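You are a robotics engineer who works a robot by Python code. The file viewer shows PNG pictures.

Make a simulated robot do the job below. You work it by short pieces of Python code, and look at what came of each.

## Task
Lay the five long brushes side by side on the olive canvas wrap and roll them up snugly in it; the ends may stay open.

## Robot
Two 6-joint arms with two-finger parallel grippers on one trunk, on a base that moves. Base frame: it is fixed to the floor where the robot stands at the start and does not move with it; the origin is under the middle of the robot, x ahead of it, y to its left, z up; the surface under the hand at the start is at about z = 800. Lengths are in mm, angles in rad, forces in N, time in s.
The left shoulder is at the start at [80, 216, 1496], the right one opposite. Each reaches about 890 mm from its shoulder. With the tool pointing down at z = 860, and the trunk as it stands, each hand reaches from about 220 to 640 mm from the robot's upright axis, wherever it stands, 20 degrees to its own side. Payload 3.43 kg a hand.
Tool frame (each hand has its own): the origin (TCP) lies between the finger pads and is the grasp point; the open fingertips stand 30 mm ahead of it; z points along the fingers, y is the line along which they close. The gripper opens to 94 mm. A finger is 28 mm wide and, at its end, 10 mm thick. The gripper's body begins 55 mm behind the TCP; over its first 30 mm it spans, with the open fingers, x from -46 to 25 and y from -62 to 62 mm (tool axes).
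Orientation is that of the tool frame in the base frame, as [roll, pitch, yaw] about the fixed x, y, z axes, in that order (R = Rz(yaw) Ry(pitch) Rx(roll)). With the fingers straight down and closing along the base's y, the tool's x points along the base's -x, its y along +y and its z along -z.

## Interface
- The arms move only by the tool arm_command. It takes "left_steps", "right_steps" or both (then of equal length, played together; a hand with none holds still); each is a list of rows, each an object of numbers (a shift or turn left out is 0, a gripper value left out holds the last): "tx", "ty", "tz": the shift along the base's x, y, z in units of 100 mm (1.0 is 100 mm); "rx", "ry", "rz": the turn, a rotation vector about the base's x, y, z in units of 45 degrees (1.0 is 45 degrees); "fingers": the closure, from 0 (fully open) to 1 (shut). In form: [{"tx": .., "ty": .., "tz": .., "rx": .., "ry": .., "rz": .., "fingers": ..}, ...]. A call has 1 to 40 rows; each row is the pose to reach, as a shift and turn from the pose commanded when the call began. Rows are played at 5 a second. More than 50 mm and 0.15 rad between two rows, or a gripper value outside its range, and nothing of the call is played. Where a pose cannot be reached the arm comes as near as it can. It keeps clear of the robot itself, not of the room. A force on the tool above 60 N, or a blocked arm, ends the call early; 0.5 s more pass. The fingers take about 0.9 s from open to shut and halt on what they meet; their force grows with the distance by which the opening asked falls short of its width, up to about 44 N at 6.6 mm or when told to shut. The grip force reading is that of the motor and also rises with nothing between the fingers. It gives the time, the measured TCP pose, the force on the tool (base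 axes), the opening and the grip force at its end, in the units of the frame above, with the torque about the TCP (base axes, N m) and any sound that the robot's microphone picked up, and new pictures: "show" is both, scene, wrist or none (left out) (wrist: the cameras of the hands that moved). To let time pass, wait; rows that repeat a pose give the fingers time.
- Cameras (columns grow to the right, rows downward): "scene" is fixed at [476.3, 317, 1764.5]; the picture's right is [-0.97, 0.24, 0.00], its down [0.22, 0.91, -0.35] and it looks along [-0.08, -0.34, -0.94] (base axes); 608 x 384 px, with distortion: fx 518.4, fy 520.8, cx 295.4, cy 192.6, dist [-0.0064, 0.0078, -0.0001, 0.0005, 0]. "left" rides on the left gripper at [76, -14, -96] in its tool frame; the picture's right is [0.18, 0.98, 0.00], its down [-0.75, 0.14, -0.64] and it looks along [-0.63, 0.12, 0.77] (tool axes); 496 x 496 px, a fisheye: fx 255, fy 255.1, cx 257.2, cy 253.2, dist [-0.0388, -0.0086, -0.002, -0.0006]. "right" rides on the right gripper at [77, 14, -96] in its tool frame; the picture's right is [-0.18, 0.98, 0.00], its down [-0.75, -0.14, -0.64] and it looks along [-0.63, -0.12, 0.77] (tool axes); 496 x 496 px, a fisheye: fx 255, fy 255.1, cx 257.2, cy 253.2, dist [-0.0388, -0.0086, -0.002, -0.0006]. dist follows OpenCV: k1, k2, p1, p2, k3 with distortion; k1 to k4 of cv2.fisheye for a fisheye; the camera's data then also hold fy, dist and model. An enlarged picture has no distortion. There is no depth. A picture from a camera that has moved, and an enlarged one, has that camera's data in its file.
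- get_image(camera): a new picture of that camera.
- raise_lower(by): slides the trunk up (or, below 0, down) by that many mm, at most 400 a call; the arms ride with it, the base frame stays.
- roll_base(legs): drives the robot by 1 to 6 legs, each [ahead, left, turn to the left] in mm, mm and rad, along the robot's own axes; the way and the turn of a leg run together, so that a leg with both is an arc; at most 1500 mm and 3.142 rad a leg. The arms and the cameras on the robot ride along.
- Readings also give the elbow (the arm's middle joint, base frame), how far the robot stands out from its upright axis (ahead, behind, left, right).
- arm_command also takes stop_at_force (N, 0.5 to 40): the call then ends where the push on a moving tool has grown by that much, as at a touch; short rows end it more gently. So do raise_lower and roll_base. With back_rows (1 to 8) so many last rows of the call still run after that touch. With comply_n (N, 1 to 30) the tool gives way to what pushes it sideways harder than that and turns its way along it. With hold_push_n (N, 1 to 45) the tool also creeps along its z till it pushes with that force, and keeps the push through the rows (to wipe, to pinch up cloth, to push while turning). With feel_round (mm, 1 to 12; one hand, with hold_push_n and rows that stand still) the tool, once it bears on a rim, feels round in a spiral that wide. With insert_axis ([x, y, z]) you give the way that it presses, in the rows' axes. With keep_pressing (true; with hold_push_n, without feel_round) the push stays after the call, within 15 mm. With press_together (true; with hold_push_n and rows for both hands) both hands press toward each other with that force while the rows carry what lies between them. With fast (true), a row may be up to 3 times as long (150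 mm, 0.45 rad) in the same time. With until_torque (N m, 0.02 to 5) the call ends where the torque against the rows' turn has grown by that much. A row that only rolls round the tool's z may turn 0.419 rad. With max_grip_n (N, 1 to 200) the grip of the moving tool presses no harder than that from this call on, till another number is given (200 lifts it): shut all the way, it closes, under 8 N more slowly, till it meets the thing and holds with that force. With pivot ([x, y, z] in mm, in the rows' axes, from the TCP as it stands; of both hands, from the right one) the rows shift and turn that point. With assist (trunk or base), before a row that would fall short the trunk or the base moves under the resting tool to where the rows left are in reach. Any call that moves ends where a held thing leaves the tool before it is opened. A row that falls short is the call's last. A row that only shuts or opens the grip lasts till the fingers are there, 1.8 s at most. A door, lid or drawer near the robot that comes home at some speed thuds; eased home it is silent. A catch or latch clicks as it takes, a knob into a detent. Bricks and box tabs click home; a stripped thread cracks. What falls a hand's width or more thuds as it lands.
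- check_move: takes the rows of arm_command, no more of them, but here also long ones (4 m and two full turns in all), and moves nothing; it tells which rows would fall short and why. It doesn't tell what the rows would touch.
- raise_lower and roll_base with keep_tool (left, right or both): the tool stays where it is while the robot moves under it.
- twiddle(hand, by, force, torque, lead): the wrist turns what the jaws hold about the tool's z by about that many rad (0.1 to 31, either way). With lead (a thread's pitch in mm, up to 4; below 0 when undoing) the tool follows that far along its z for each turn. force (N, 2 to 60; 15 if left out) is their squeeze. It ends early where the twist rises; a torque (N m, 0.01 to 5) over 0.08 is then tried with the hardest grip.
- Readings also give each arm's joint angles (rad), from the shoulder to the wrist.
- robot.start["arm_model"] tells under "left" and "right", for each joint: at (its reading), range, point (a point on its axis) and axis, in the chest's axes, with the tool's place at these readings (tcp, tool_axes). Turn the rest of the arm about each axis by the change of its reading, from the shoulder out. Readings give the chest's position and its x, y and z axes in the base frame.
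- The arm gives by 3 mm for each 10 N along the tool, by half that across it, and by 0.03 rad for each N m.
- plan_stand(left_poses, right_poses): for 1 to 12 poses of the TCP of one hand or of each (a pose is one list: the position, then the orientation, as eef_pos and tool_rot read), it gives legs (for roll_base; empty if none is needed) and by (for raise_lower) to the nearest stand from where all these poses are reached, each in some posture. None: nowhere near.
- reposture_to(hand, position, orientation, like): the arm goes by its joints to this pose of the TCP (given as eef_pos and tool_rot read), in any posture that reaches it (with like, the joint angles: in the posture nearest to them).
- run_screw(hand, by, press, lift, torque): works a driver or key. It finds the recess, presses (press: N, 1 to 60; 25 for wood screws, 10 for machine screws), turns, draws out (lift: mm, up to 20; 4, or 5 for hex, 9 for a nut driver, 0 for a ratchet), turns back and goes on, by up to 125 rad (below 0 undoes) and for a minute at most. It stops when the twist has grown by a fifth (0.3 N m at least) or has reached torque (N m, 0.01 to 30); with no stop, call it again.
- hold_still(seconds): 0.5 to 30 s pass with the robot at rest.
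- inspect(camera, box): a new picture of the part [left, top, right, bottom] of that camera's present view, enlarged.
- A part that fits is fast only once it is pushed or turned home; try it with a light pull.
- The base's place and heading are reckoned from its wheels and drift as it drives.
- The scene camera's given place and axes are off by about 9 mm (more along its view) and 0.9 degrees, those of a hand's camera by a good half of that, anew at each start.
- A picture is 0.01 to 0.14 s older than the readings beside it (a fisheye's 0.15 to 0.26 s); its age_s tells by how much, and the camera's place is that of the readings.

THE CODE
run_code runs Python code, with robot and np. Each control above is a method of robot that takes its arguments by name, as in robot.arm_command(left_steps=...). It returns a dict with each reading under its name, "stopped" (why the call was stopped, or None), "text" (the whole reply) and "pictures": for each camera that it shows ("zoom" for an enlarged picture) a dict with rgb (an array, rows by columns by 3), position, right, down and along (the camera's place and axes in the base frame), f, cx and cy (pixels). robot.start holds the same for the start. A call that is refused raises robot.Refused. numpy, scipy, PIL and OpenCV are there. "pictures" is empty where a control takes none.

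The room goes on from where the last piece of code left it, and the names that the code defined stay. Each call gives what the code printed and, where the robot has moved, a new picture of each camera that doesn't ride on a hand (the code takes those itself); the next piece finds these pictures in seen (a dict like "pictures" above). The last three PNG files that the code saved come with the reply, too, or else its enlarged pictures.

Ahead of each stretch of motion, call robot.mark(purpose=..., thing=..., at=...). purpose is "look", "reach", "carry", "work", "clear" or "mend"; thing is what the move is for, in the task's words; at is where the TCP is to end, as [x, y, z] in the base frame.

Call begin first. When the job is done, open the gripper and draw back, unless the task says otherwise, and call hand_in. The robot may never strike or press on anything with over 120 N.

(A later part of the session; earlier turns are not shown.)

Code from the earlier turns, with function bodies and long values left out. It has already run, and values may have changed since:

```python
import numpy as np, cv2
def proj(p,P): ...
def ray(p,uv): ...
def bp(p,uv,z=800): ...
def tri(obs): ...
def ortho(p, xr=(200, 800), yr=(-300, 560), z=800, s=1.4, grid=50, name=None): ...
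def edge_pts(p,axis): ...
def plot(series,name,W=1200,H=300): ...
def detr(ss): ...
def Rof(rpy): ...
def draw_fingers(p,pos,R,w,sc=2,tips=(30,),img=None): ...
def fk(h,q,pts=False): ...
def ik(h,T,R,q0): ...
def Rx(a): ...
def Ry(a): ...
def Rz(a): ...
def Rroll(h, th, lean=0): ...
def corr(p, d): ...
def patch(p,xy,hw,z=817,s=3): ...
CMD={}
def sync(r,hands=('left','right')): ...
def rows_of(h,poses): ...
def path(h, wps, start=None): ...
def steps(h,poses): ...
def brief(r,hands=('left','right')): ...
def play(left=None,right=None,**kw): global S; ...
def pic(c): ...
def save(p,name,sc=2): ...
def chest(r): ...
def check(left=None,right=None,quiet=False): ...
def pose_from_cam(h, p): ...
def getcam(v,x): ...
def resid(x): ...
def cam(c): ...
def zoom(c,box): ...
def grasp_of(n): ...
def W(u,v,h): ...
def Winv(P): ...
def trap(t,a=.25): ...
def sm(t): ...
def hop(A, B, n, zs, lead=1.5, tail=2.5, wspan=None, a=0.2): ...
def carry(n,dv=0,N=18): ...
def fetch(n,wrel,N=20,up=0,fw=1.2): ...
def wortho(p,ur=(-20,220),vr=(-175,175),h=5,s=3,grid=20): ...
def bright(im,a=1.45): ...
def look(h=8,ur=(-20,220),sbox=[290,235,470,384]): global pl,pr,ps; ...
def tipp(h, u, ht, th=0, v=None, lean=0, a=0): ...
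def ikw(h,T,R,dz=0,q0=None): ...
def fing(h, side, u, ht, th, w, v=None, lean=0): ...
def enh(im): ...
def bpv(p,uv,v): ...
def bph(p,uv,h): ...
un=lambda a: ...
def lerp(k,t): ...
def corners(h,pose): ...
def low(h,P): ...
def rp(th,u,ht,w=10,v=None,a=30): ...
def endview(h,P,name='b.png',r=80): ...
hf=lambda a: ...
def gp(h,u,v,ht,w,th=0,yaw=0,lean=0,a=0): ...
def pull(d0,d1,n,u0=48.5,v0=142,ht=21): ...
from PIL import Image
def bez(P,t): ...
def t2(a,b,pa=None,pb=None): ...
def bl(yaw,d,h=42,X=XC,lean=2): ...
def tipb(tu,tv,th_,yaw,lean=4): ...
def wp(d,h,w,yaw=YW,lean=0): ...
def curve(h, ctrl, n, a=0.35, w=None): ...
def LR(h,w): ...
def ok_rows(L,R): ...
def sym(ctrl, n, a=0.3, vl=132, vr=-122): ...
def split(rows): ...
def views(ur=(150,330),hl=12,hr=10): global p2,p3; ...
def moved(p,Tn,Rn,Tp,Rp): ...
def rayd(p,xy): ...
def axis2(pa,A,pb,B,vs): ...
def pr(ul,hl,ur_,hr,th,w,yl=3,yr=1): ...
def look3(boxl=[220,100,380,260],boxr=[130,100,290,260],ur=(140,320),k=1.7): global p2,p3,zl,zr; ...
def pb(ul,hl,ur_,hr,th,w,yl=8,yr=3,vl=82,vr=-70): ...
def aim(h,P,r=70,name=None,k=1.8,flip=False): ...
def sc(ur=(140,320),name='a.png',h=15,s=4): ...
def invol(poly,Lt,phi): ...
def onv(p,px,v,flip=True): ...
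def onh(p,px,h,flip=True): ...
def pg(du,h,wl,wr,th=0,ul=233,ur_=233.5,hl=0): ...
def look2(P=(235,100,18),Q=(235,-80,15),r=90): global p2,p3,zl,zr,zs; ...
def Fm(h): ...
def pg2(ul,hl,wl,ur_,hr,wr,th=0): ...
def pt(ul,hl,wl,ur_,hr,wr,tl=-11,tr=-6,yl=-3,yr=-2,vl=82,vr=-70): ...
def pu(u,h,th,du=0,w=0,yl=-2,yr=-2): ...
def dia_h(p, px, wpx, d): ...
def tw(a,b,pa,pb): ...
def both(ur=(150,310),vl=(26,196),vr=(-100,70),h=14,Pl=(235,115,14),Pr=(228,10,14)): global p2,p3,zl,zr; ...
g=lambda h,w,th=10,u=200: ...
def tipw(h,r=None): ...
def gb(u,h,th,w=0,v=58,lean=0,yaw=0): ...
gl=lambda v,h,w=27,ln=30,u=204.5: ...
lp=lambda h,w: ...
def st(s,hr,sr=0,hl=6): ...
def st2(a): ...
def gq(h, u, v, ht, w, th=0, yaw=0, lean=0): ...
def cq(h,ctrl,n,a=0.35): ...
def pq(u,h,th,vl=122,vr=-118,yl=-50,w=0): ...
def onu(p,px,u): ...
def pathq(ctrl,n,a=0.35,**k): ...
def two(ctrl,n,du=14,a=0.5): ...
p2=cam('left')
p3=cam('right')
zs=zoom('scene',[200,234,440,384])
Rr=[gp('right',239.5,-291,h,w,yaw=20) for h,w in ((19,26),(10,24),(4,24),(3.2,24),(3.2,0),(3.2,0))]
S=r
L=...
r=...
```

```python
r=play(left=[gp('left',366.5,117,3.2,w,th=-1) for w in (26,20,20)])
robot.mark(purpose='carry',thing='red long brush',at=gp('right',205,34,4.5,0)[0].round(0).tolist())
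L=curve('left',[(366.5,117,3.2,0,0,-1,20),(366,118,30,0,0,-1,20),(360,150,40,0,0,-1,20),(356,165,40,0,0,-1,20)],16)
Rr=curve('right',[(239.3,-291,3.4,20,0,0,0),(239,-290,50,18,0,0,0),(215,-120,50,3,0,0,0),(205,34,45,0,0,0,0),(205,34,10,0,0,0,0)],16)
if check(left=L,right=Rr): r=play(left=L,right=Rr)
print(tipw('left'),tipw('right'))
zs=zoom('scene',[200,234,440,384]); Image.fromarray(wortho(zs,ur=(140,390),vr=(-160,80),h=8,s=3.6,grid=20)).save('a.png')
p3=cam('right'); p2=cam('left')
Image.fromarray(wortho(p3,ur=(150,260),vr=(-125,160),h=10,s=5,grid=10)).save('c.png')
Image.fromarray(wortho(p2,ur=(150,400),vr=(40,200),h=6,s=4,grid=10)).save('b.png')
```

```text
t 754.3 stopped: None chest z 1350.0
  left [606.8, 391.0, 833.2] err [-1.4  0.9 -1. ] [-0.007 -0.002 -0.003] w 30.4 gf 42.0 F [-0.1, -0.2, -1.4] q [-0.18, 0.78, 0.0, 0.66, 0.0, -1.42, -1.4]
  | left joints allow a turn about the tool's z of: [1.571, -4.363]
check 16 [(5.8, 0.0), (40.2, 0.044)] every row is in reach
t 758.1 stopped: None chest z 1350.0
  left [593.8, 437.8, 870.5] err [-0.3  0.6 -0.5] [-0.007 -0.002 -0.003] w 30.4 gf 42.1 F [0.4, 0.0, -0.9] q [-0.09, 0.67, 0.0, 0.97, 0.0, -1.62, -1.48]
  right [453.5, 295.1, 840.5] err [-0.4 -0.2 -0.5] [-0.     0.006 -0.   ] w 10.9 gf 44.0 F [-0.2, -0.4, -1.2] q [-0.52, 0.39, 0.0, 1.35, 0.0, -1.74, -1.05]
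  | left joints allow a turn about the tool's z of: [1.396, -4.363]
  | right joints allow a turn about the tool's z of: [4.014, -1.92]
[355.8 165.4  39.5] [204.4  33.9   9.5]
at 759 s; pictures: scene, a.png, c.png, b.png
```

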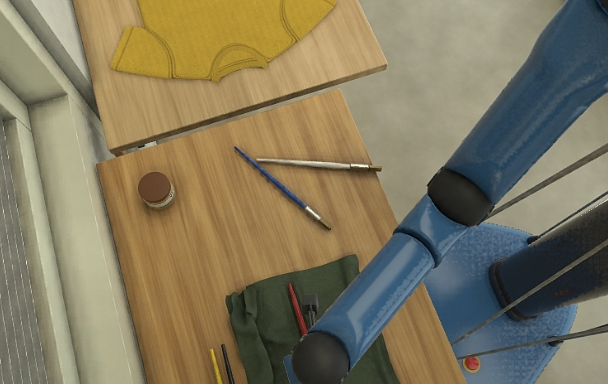

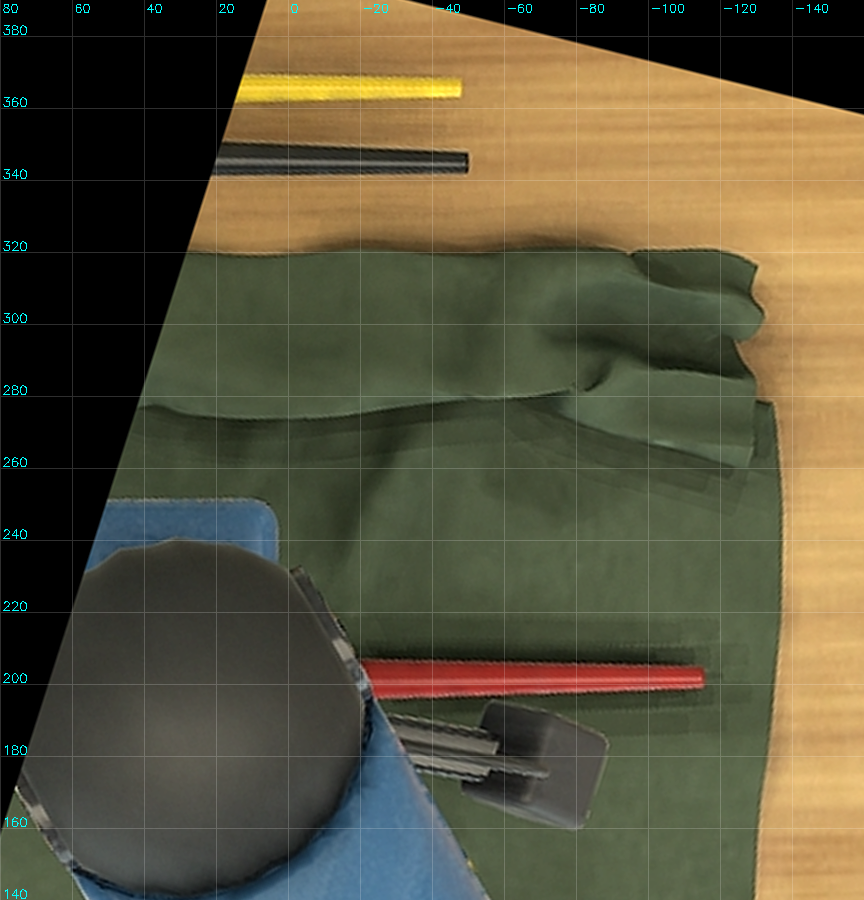

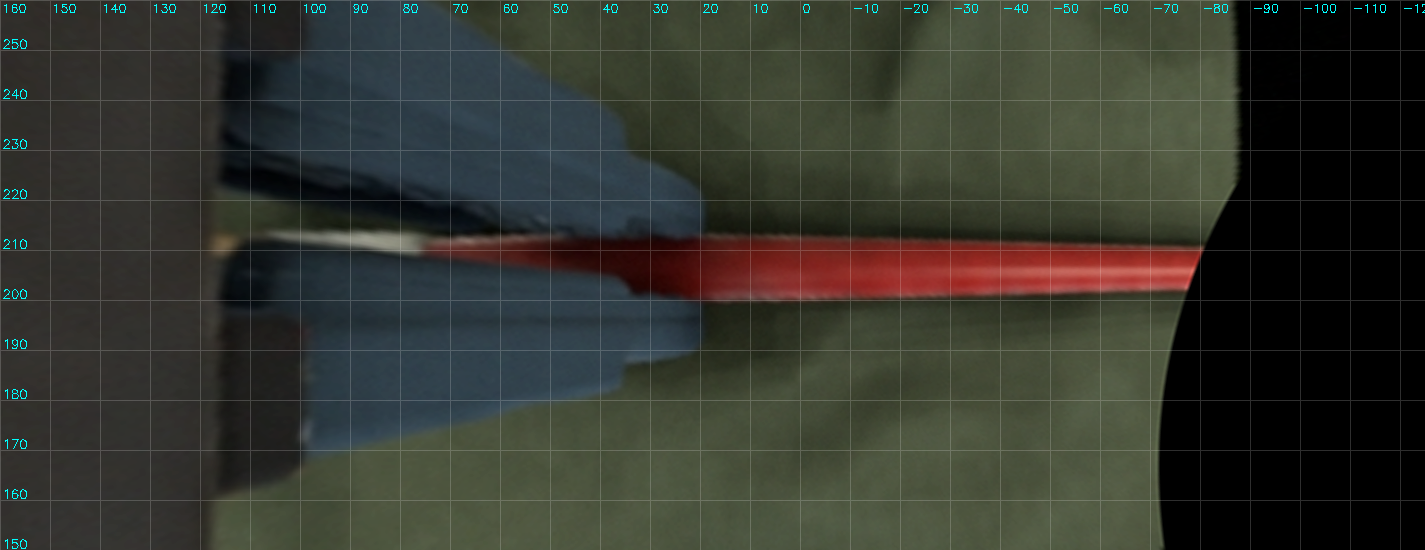

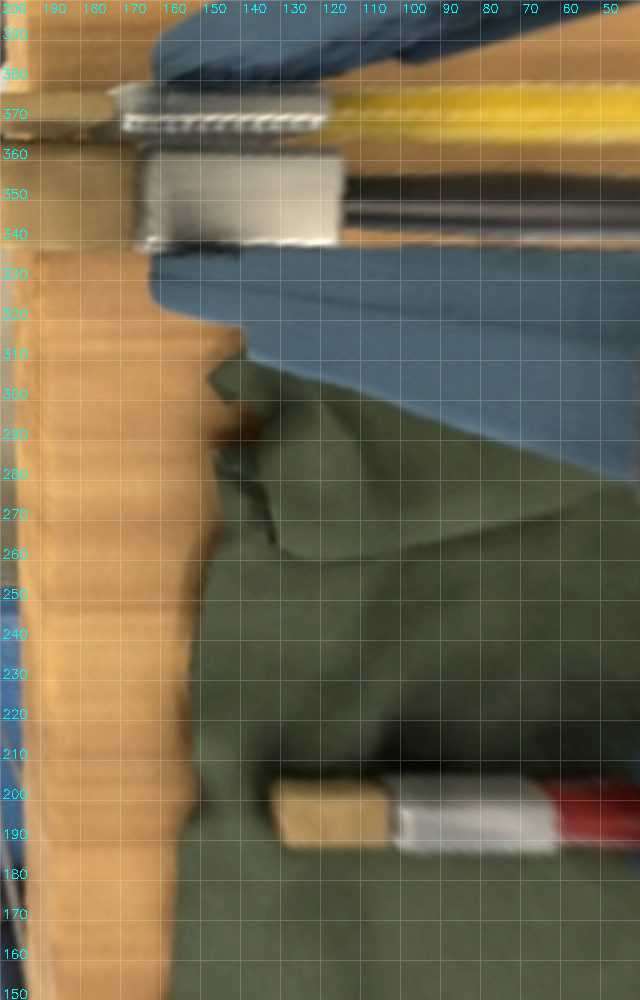

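```python
L=curve('left',[(356,165,40,0,0,-1,20),(312,178,48,0,0,-8,20)],6)
Rr=[gp('right',205,34,h,w) for h,w in ((6.5,0),(4.8,0),(4.6,0),(4.6,20),(4.6,20),(4.6,20))]
r=play(left=L,right=Rr)
robot.mark(purpose='reach',thing='blue long brush',at=gp('right',122,-230,11,20,yaw=30)[0].round(0).tolist())
Rr=curve('right',[(205,34,4.6,0,0,0,20),(205,32,45,0,0,0,20),(200,-40,48,6,0,0,20)],5)
r=play(right=Rr)
r=robot.raise_lower(by=110,keep_tool='both'); S=r; sync(S); brief(S)
Rr=curve('right',[(200,-40,48,6,0,0,20),(150,-170,55,24,0,0,20),(122,-231,52,29.5,0,0,20),(121,-231,30,29.5,0,0,20)],9)
if check(right=Rr): r=play(right=Rr)
print(tipw('left'),tipw('right'))
p3=cam('right'); Image.fromarray(wortho(p3,ur=(70,190),vr=(-320,-170),h=14,s=7,grid=10)).save('a.png')
zr=aim('right',(121,-231,10),80,'c.png',1.4)
```

```text
t 762.6 stopped: None chest z 1350.0
  left [543.5, 448.6, 877.8] err [-2.1  2.  -0.9] [-0.008 -0.003 -0.002] w 30.4 gf 42.2 F [-0.6, 0.2, -0.4] q [-0.08, 0.43, 0.0, 1.4, -0.0, -1.69, -1.49]
  right [453.4, 294.5, 834.4] err [-0.5 -0.8 -1.2] [-0.     0.006 -0.002] w 20.0 gf 0.1 F [-0.5, 0.6, 0.0] q [-0.52, 0.39, 0.0, 1.33, 0.0, -1.73, -1.05]
  | left joints allow a turn about the tool's z of: [1.396, -4.363]
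  | right joints allow a turn about the tool's z of: [4.014, -1.92]
t 764.1 stopped: None chest z 1350.0
  right [454.8, 221.8, 877.5] err [ 0.4  0.7 -1.5] [-0.002  0.003  0.003] w 20.0 gf 0.0 F [-0.5, 0.9, -0.3] q [-0.38, 0.3, 0.0, 1.6, 0.0, -1.91, -1.3]
  | right joints allow a turn about the tool's z of: [4.189, -1.571]
t 766.3 stopped: None chest z 1455.7
  left [543.6, 447.5, 876.1] err [0. 0. 0.] [0. 0. 0.] w 30.4 gf 42.2 F [-0.3, -0.2, -0.7] q [-0.08, 0.44, 0.0, 1.05, -0.0, -1.35, -1.49]
  right [455.1, 221.6, 875.8] err [0. 0. 0.] [0. 0. 0.] w 20.0 gf 0.2 F [-1.0, -0.3, 0.4] q [-0.38, 0.29, 0.0, 1.28, 0.0, -1.58, -1.29]
check 9 [(40.4, 0.084)] every row is in reach
t 768.4 stopped: None chest z 1455.7
  right [388.9, 22.9, 861.5] err [-1.1 -1.8  0.5] [ 0.002 -0.002 -0.001] w 20.0 gf 0.0 F [0.2, 0.3, 0.2] q [0.06, -0.04, 0.0, 1.65, 0.0, -1.61, -2.15]
  | right joints allow a turn about the tool's z of: [5.061, -0.873]
[309.9 178.8  45.8] [ 119.8 -232.7   30.5]
at 770 s; pictures: scene, a.png, c.png
```

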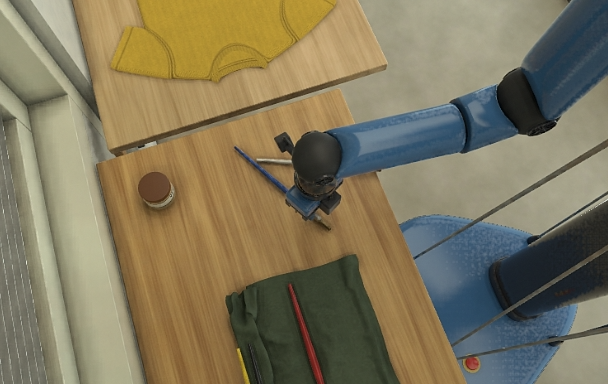

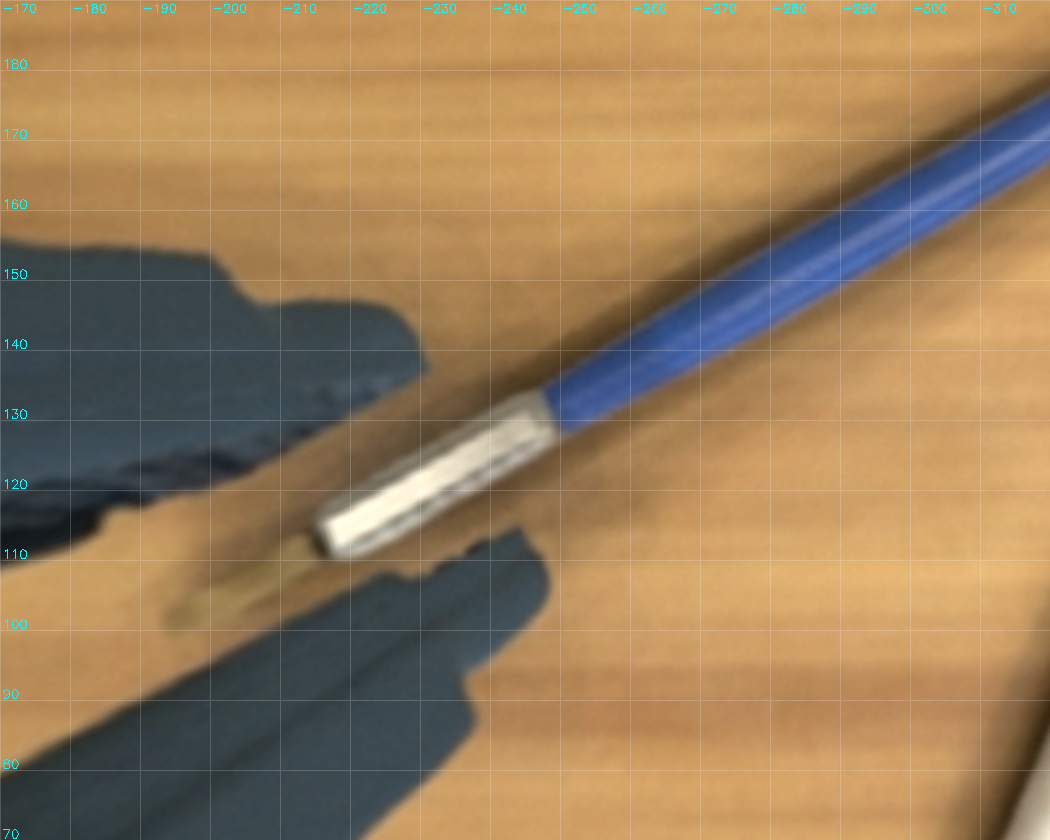

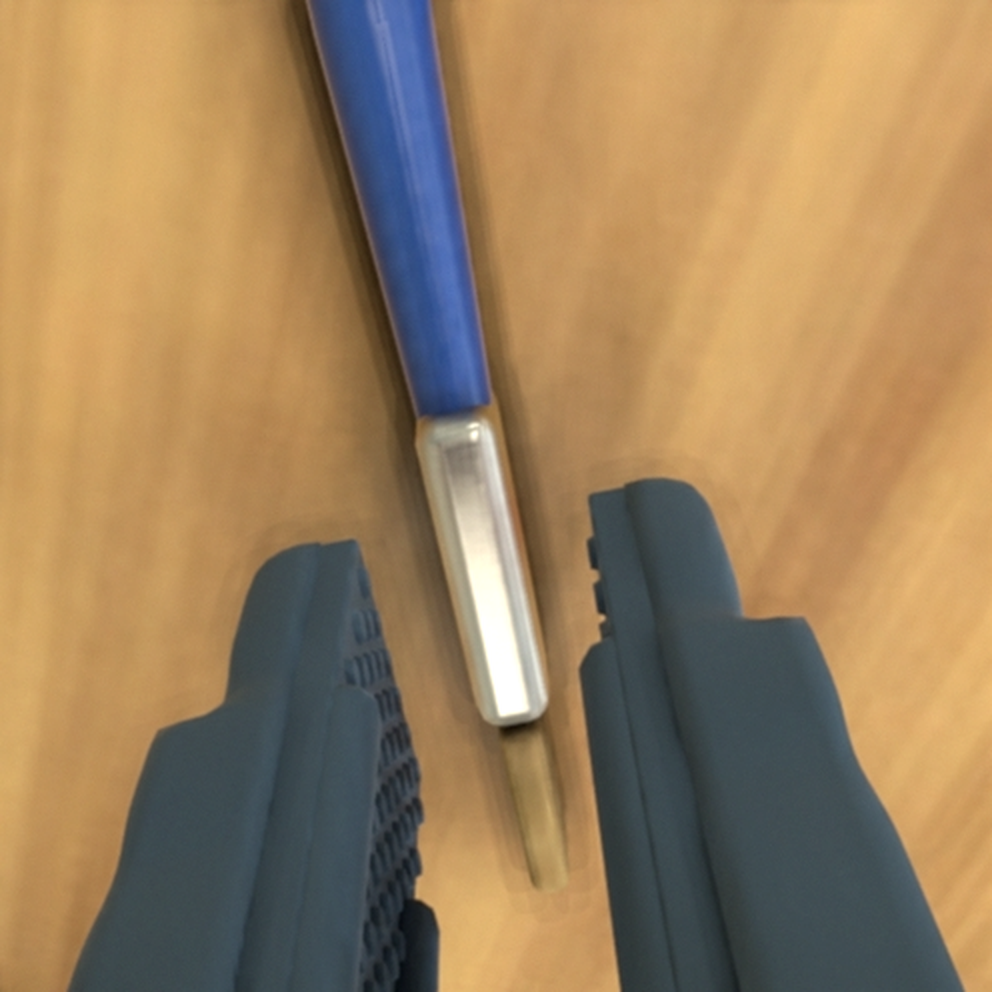

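```python
r=play(right=[gp('right',122.5,-230.5,h,w,yaw=29.5) for h,w in ((22,20),(14,20),(10.8,18),(10.8,0),(10.8,0))])
print(tipw('right')); hb=tipw('right')[2]
if 5<S['right_grip_width']<11:
    robot.mark(purpose='carry',thing='blue long brush',at=gp('right',217,94,hb+2,0)[0].round(0).tolist())
    Rr=curve('right',[(122.5,-230.5,10.8,29.5,0,0,0),(122,-228,62,28,0,0,0),(190,-60,62,6,0,0,0),(219,93,60,0,0,0,0),(220,94,24,0,0,0,0)],17)
    if check(right=Rr): r=play(right=Rr)
print(tipw('right'))
zs=zoom('scene',[220,254,380,384]); Image.fromarray(wortho(zs,ur=(160,300),vr=(-150,60),h=10,s=5,grid=10)).save('a.png')
p3=cam('right'); p2=cam('left')
Image.fromarray(wortho(p3,ur=(170,260),vr=(-30,160),h=10,s=7,grid=10)).save('c.png')
zl=aim('left',(212,110,12),50,'b.png',1.5)
```

```text
t 773.6 stopped: None chest z 1455.7
  right [391.2, 25.2, 843.1] err [-0.2 -0.1  1.3] [ 0.001  0.    -0.001] w 7.6 gf 44.2 F [-0.2, 0.2, 0.1] q [0.06, -0.03, 0.0, 1.57, 0.0, -1.55, -2.14]
  | right joints allow a turn about the tool's z of: [5.061, -0.873]
[ 122.3 -230.6   12.1]
check 17 [(39.2, 0.061)] every row is in reach
t 777.6 stopped: None chest z 1455.7
  right [465.6, 356.2, 856.0] err [ 1.3 -0.   1. ] [0.002 0.002 0.001] w 7.6 gf 43.5 F [0.3, -0.7, -0.8] q [-0.6, 0.62, 0.0, 0.68, 0.0, -1.3, -0.97]
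  | right joints allow a turn about the tool's z of: [3.84, -1.92]
[221.2  93.9  25. ]
at 780 s; pictures: scene, a.png, c.png, b.png
```

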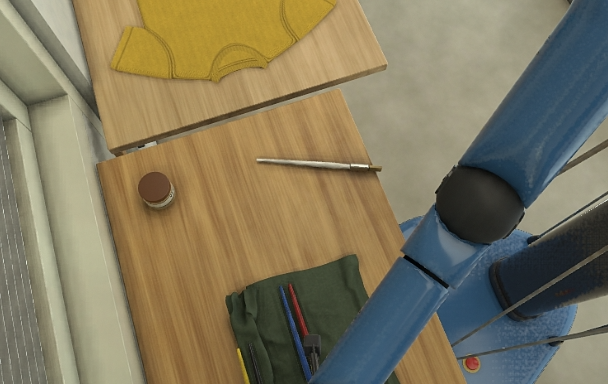

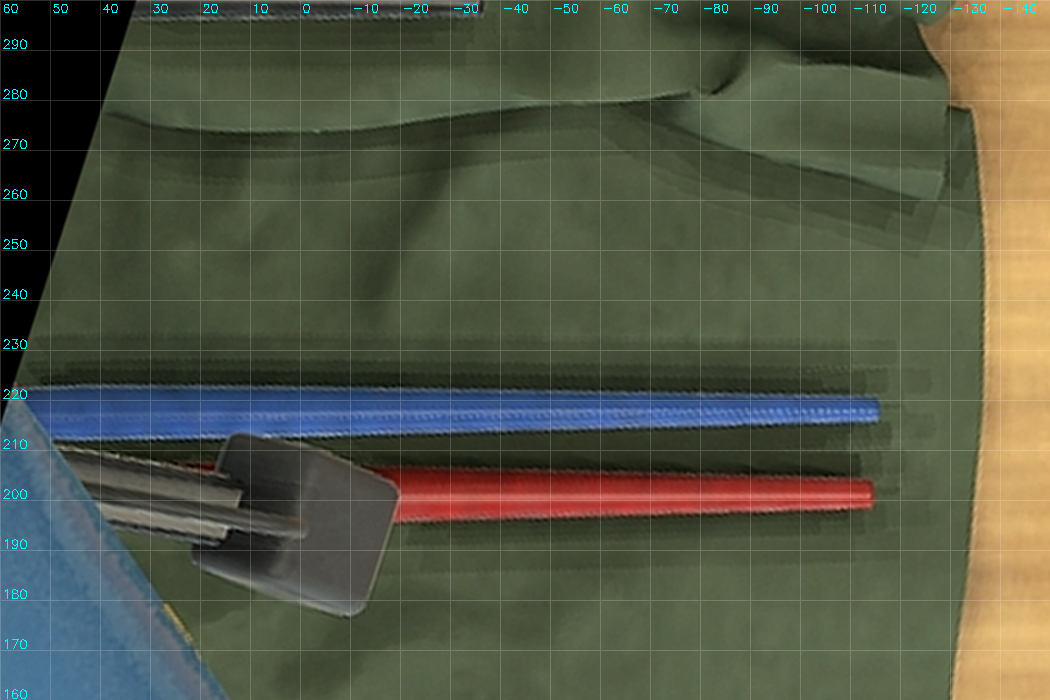

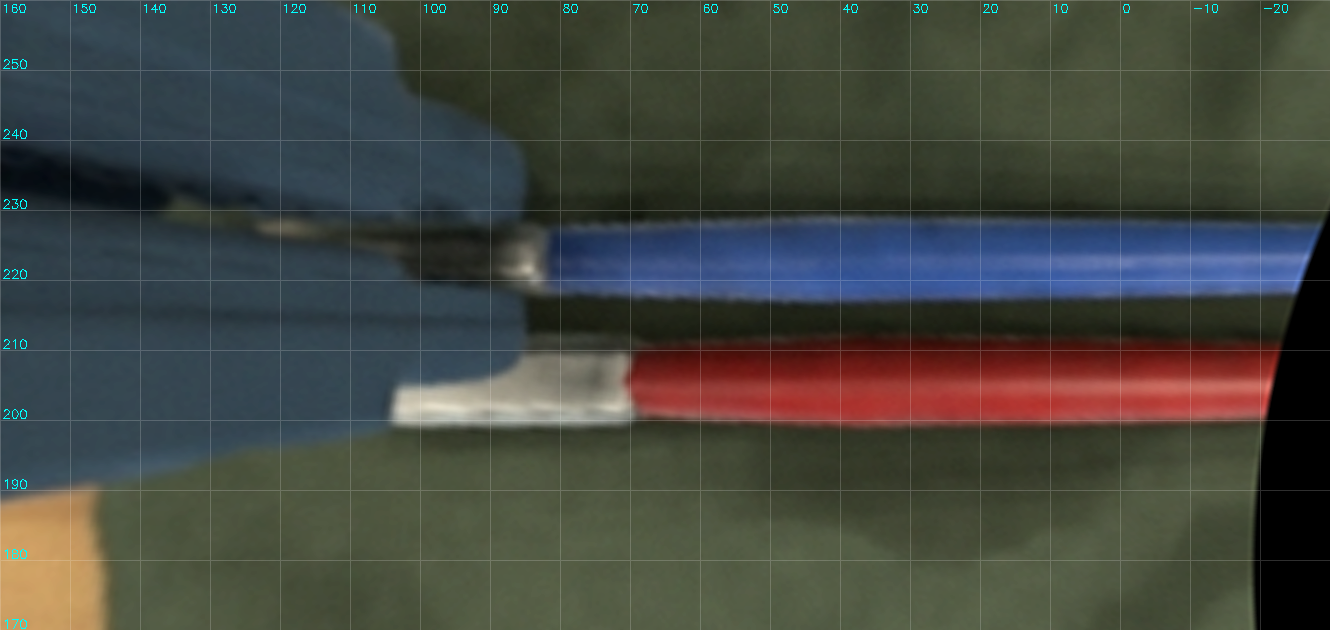

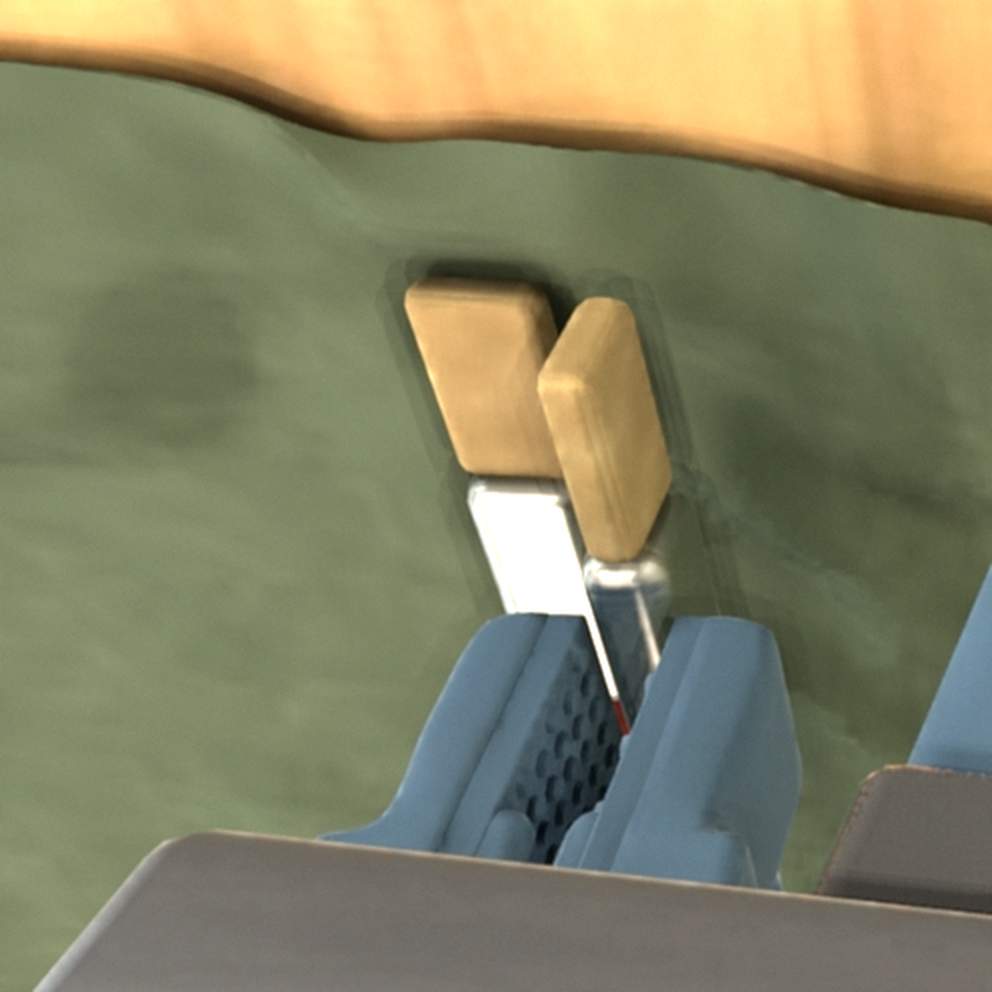

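```python
r=play(right=[gp('right',u,94,h,w,yaw=-0.3) for u,h,w in ((218.5,19,0),(217.3,15,0),(216.3,13.6,0),(216.1,13.3,0))])
print(tipw('right'))
if Fm('right')[2]<3:
    T,R,_=CMD['right']; r=play(right=[(T,R,17)]*2)
    robot.mark(purpose='reach',thing='white long brush',at=gp('right',4,-293,13,20,yaw=62)[0].round(0).tolist())
    Rr=curve('right',[(216.1,94,13.3,0,0,0,17),(216,93,70,0,0,0,17),(150,-120,62,30,0,0,22),(8,-290,58,62,0,0,24),(4,-293,36,62,0,0,24)],20)
    if check(right=Rr): r=play(right=Rr)
print(tipw('right'))
zs=zoom('scene',[220,254,380,384]); Image.fromarray(wortho(zs,ur=(160,300),vr=(-150,60),h=10,s=5,grid=10)).save('a.png')
p3=cam('right'); Image.fromarray(wortho(p3,ur=(-50,90),vr=(-350,-240),h=18,s=7,grid=10)).save('c.png')
zl=aim('left',(212,100,12),50,'b.png',1.5)
```

```text
t 783.1 stopped: None chest z 1458.2
  right [460.5, 355.9, 846.4] err [ 0.1 -0.   2.1] [ 0.002  0.002 -0.003] w 7.6 gf 44.1 F [0.2, 0.8, -0.1] q [-0.61, 0.63, 0.0, 0.61, 0.0, -1.25, -0.96]
  | right joints allow a turn about the tool's z of: [3.84, -1.92]
[216.1  94.   15.4]
t 784.1 stopped: None chest z 1458.2
  right [461.1, 354.7, 845.8] err [ 0.7 -1.2  1.5] [ 0.002  0.002 -0.003] w 17.2 gf 0.1 F [0.1, -0.5, 0.9] q [-0.61, 0.63, 0.0, 0.62, 0.0, -1.25, -0.96]
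  | right joints allow a turn about the tool's z of: [3.84, -1.92]
check 20 [(43.2, 0.107)] every row is in reach
t 788.8 stopped: None chest z 1458.2
  right [276.8, -46.9, 868.2] err [-1.2 -1.   1.2] [-0.003  0.001  0.002] w 23.6 gf 0.0 F [0.0, -0.3, 0.1] q [0.35, -0.32, 0.0, 1.92, -0.0, -1.6, -3.0]
  | right joints allow a turn about the tool's z of: [5.934, 0.0]
[   2.7 -294.    37.2]
at 791 s; pictures: scene, a.png, c.png, b.png
```

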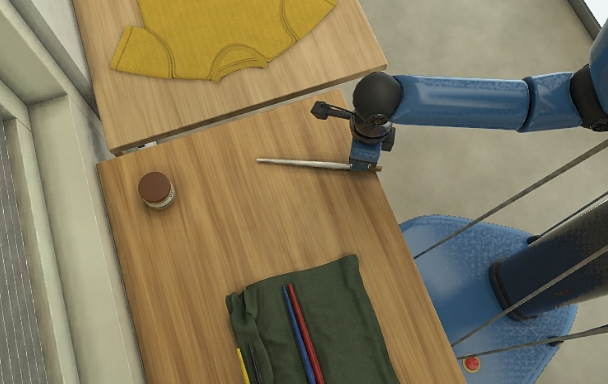

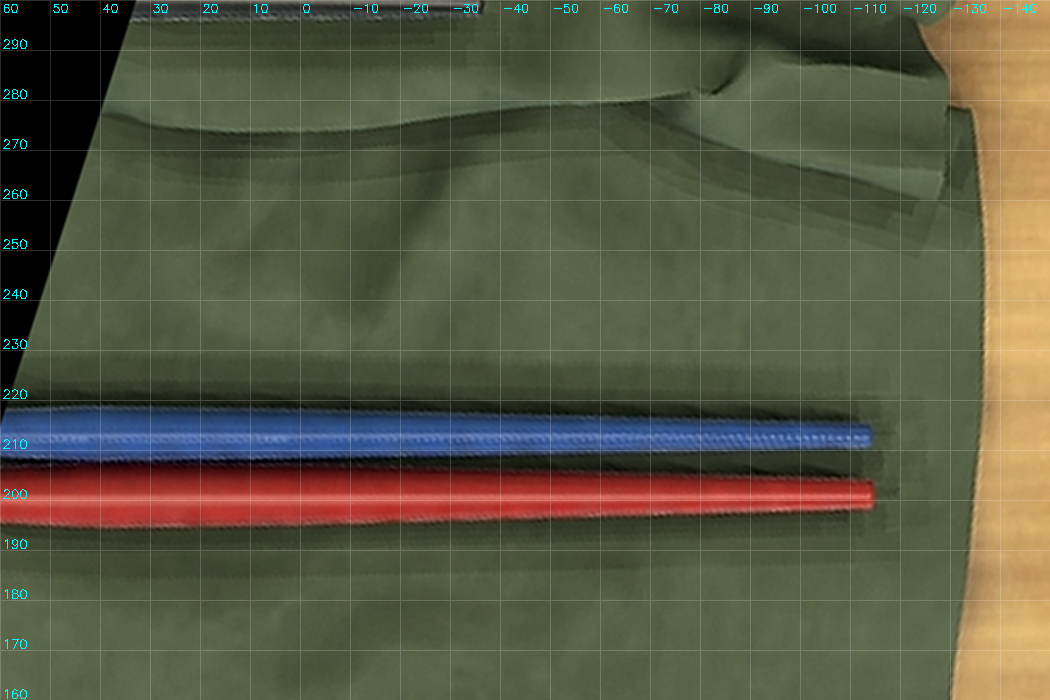

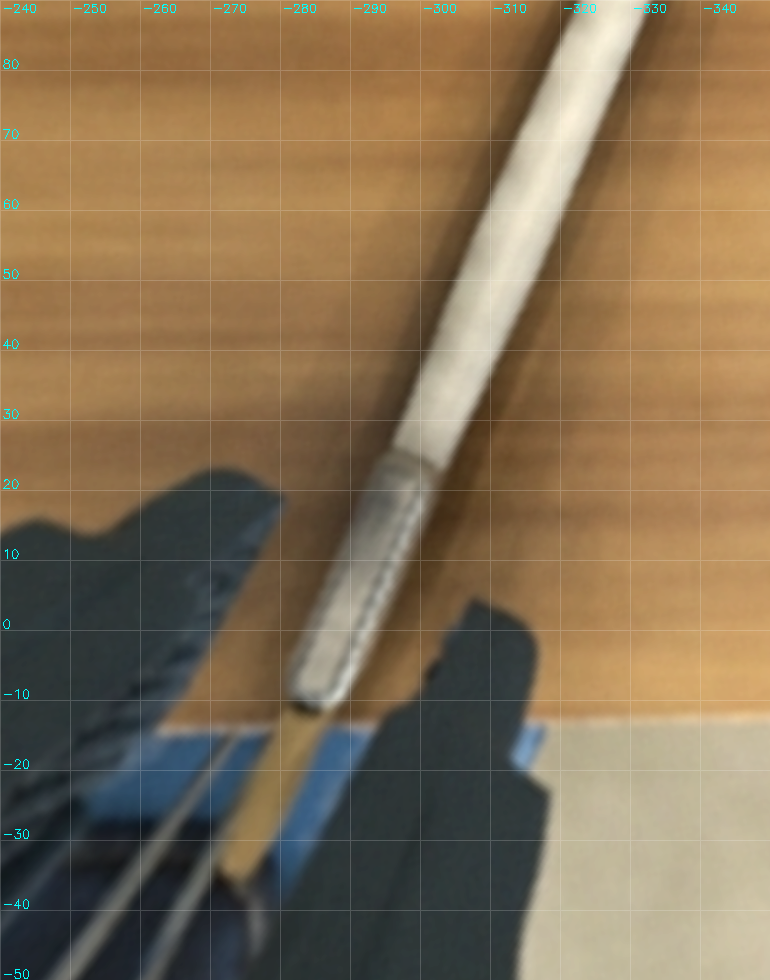

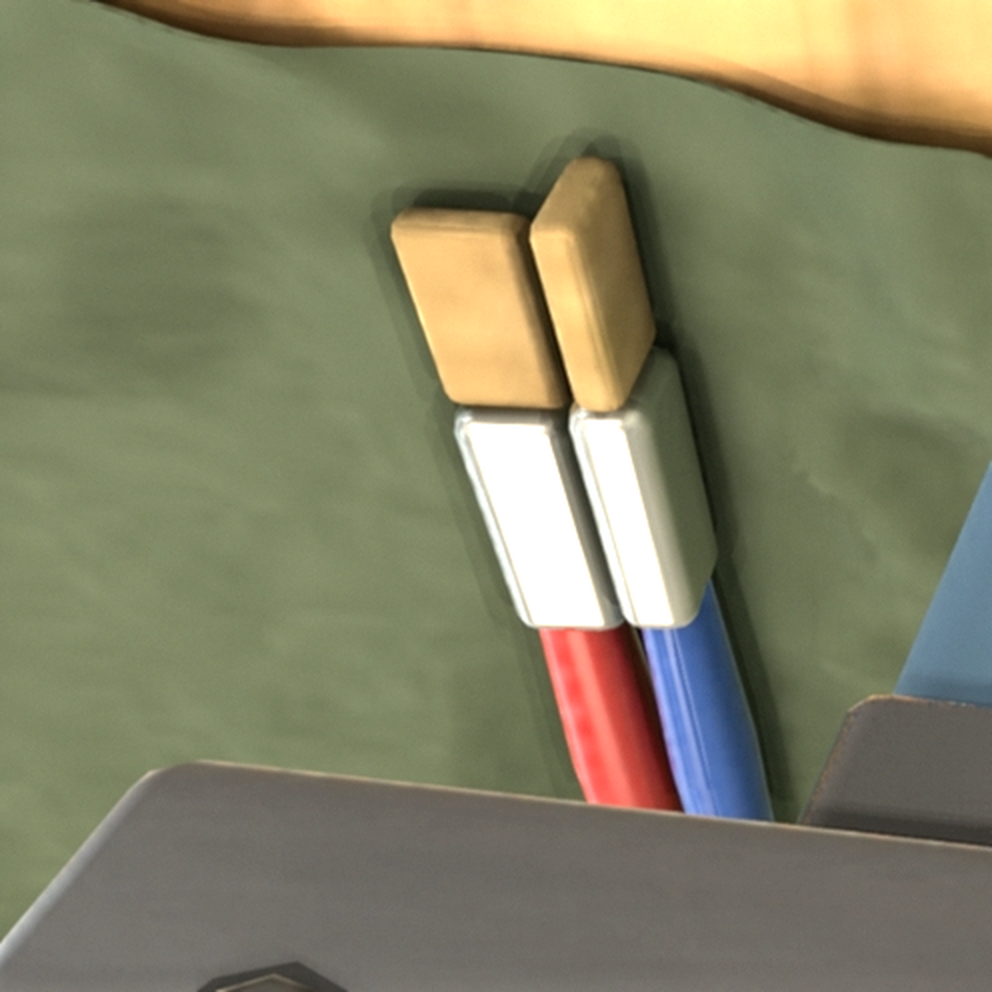

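```python
r=play(right=[gp('right',7,-291.5,h,w,yaw=61.5) for h,w in ((26,24),(17,22),(12,16),(11.8,11),(11.8,7),(11.8,0),(11.8,0))])
print(tipw('right')); hb=tipw('right')[2]
if 5<S['right_grip_width']<11:
    robot.mark(purpose='carry',thing='white long brush',at=gp('right',191.5,92,hb+2,0)[0].round(0).tolist())
    Rr=curve('right',[(7,-291.5,11.8,61.5,0,0,0),(10,-288,62,58,0,0,0),(140,-80,62,14,0,0,0),(187,91,56,0,0,0,0),(187,92,23,0,0,0,0)],20)
    if check(right=Rr): r=play(right=Rr)
print(tipw('right'))
zs=zoom('scene',[220,254,380,384]); Image.fromarray(wortho(zs,ur=(160,240),vr=(-150,60),h=10,s=6,grid=10)).save('a.png')
p3=cam('right')
Image.fromarray(wortho(p3,ur=(160,240),vr=(-30,160),h=10,s=7,grid=10)).save('c.png')
zl=aim('left',(200,110,12),50,'b.png',1.5)
```

```text
t 799.3 stopped: None chest z 1458.2
  right [281.0, -43.4, 844.6] err [0.2 0.8 1.8] [0.006 0.004 0.003] w 8.4 gf 6.5 F [0.5, 0.2, 0.8] q [0.35, -0.3, 0.0, 1.83, 0.0, -1.53, -2.99]
  | right joints allow a turn about the tool's z of: [5.934, 0.0]
[   7.1 -290.6   13.6]
check 20 [(41.9, 0.108)] every row is in reach
t 803.9 stopped: None chest z 1458.2
  right [432.2, 350.4, 856.8] err [ 0.6 -1.4  2.8] [-0.002  0.    -0.   ] w 8.4 gf 6.2 F [-1.5, 0.2, -0.9] q [-0.64, 0.48, 0.0, 0.91, -0.0, -1.39, -0.93]
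  | right joints allow a turn about the tool's z of: [3.84, -1.92]
[187.5  90.5  25.8]
at 806 s; pictures: scene, a.png, c.png, b.png
```

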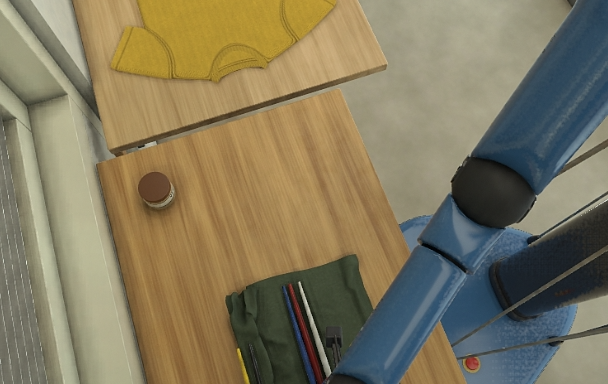

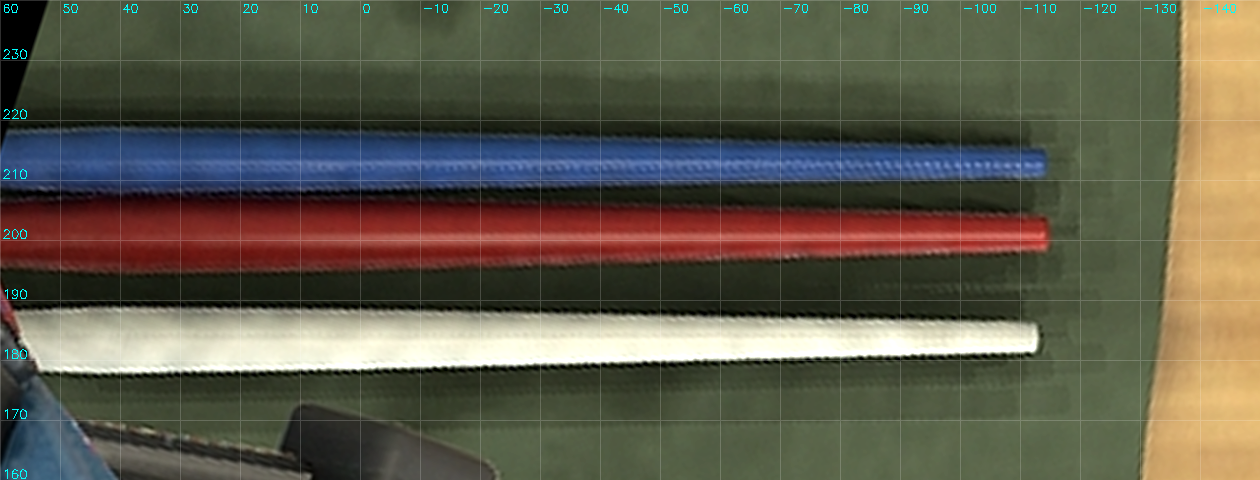

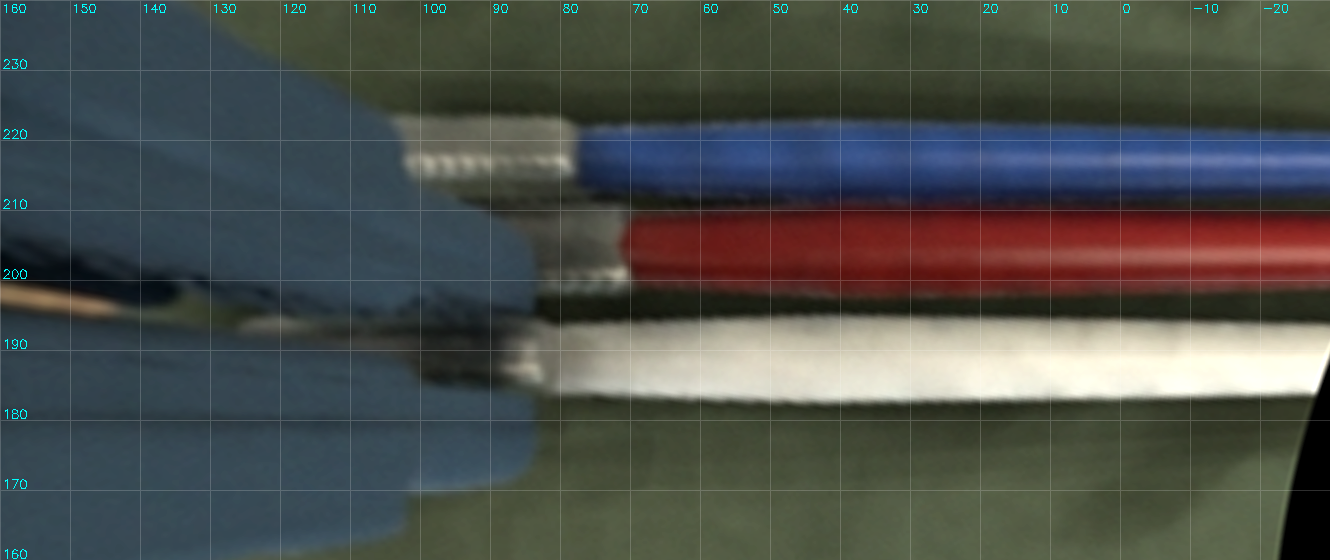

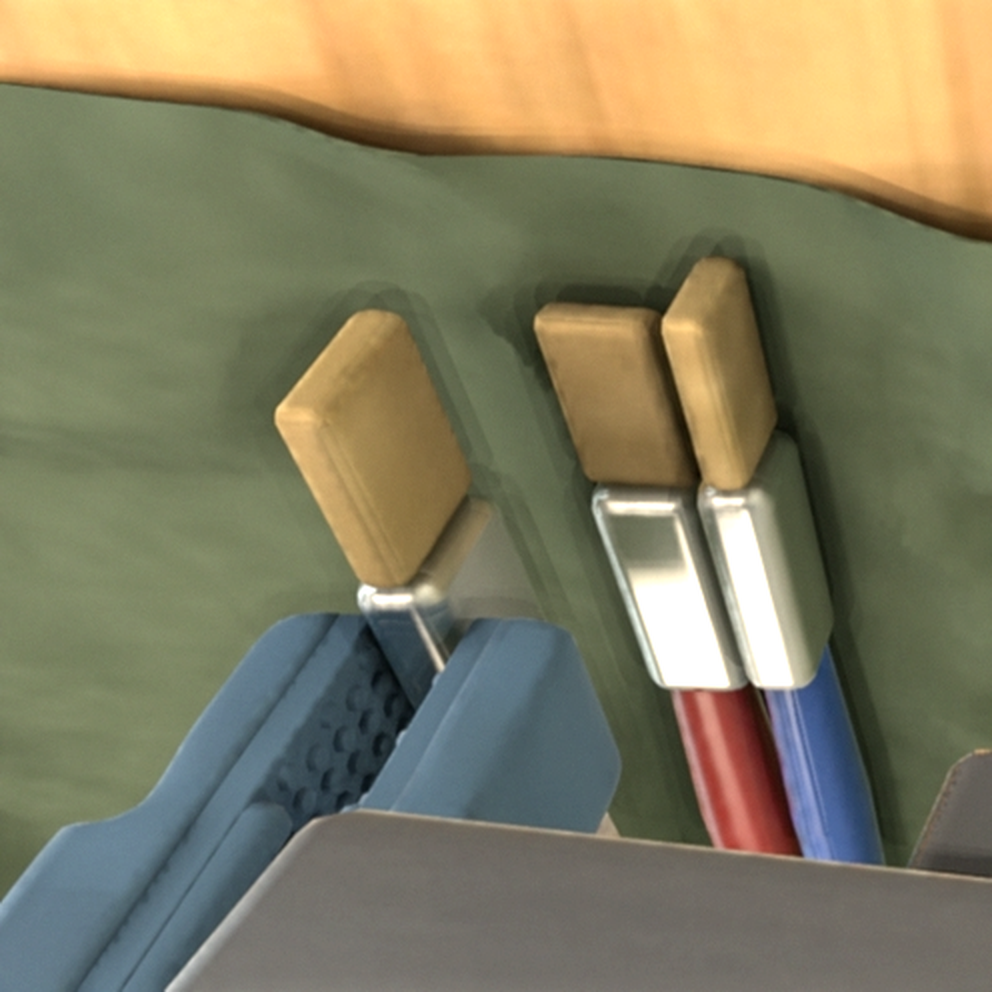

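```python
r=play(right=[gp('right',u,93,h,w,yaw=0.2) for u,h,w in ((188.8,19,0),(190.3,15,0),(191.3,13.5,0),(191.5,13.2,0))])
print(tipw('right'))
if Fm('right')[2]<3:
    T,R,_=CMD['right']; r=play(right=[(T,R,14.5)]*2)
    robot.mark(purpose='carry',thing='black and yellow long brushes',at=gp('left',204,92,26,20)[0].round(0).tolist())
    Rr=curve('right',[(191.5,93,13.2,0,0,0,14.5),(191,92,70,0,0,0,14.5),(130,-40,70,0,0,0,22),(96,-66,40,0,0,0,24)],10)
    if check(right=Rr): r=play(right=Rr)
    L=curve('left',[(312,178,48,0,0,-8,20),(290,150,62,0,0,-5,20),(206,94,62,0,0,-1,20),(204,92,36,0,0,-1,20)],10)
    if check(left=L): r=play(left=L)
print(tipw('left'),tipw('right'))
zs=zoom('scene',[220,254,380,384]); Image.fromarray(wortho(zs,ur=(160,240),vr=(-150,60),h=10,s=6,grid=10)).save('a.png')
zl=aim('left',(204,110,25),75,'b.png',1.5); zr=aim('right',(204,0,20),120,'c.png',1.6)
```

```text
t 808.6 stopped: None chest z 1458.2
  right [435.6, 352.2, 846.4] err [-0.4 -0.9  2.2] [-0.002  0.    -0.004] w 8.4 gf 6.0 F [0.6, -0.2, -0.6] q [-0.63, 0.52, 0.0, 0.82, 0.0, -1.34, -0.94]
  | right joints allow a turn about the tool's z of: [3.84, -1.92]
[191.   92.1  15.4]
t 809.4 stopped: None chest z 1458.2
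  right [436.6, 351.9, 846.4] err [ 0.6 -1.2  2.2] [-0.002  0.    -0.004] w 14.1 gf 0.0 F [-0.6, 0.3, -0.3] q [-0.63, 0.52, 0.0, 0.82, 0.0, -1.34, -0.94]
  | right joints allow a turn about the tool's z of: [3.84, -1.92]
check 10 [(32.9, 0.003)] every row is in reach
t 812.0 stopped: None chest z 1458.2
  right [351.1, 188.1, 873.3] err [-1.6  0.7  2.3] [-0.003 -0.005  0.002] w 23.3 gf 0.0 F [-0.4, 0.0, 0.2] q [-0.43, -0.02, 0.0, 1.66, -0.0, -1.63, -1.14]
  | right joints allow a turn about the tool's z of: [4.014, -1.745]
check 10 [(23.5, 0.02)] every row is in reach
t 814.4 stopped: None chest z 1458.2
  left [448.2, 353.6, 867.6] err [0.2 0.6 0.6] [ 0.003 -0.002 -0.003] w 30.4 gf 42.3 F [-0.2, -0.1, -0.3] q [-0.3, 0.24, 0.0, 1.31, -0.01, -1.54, -1.27]
  | left joints allow a turn about the tool's z of: [1.571, -4.189]
[204.3  92.7  36.6] [ 95.  -65.3  42.1]
at 816 s; pictures: scene, a.png, b.png, c.png
```

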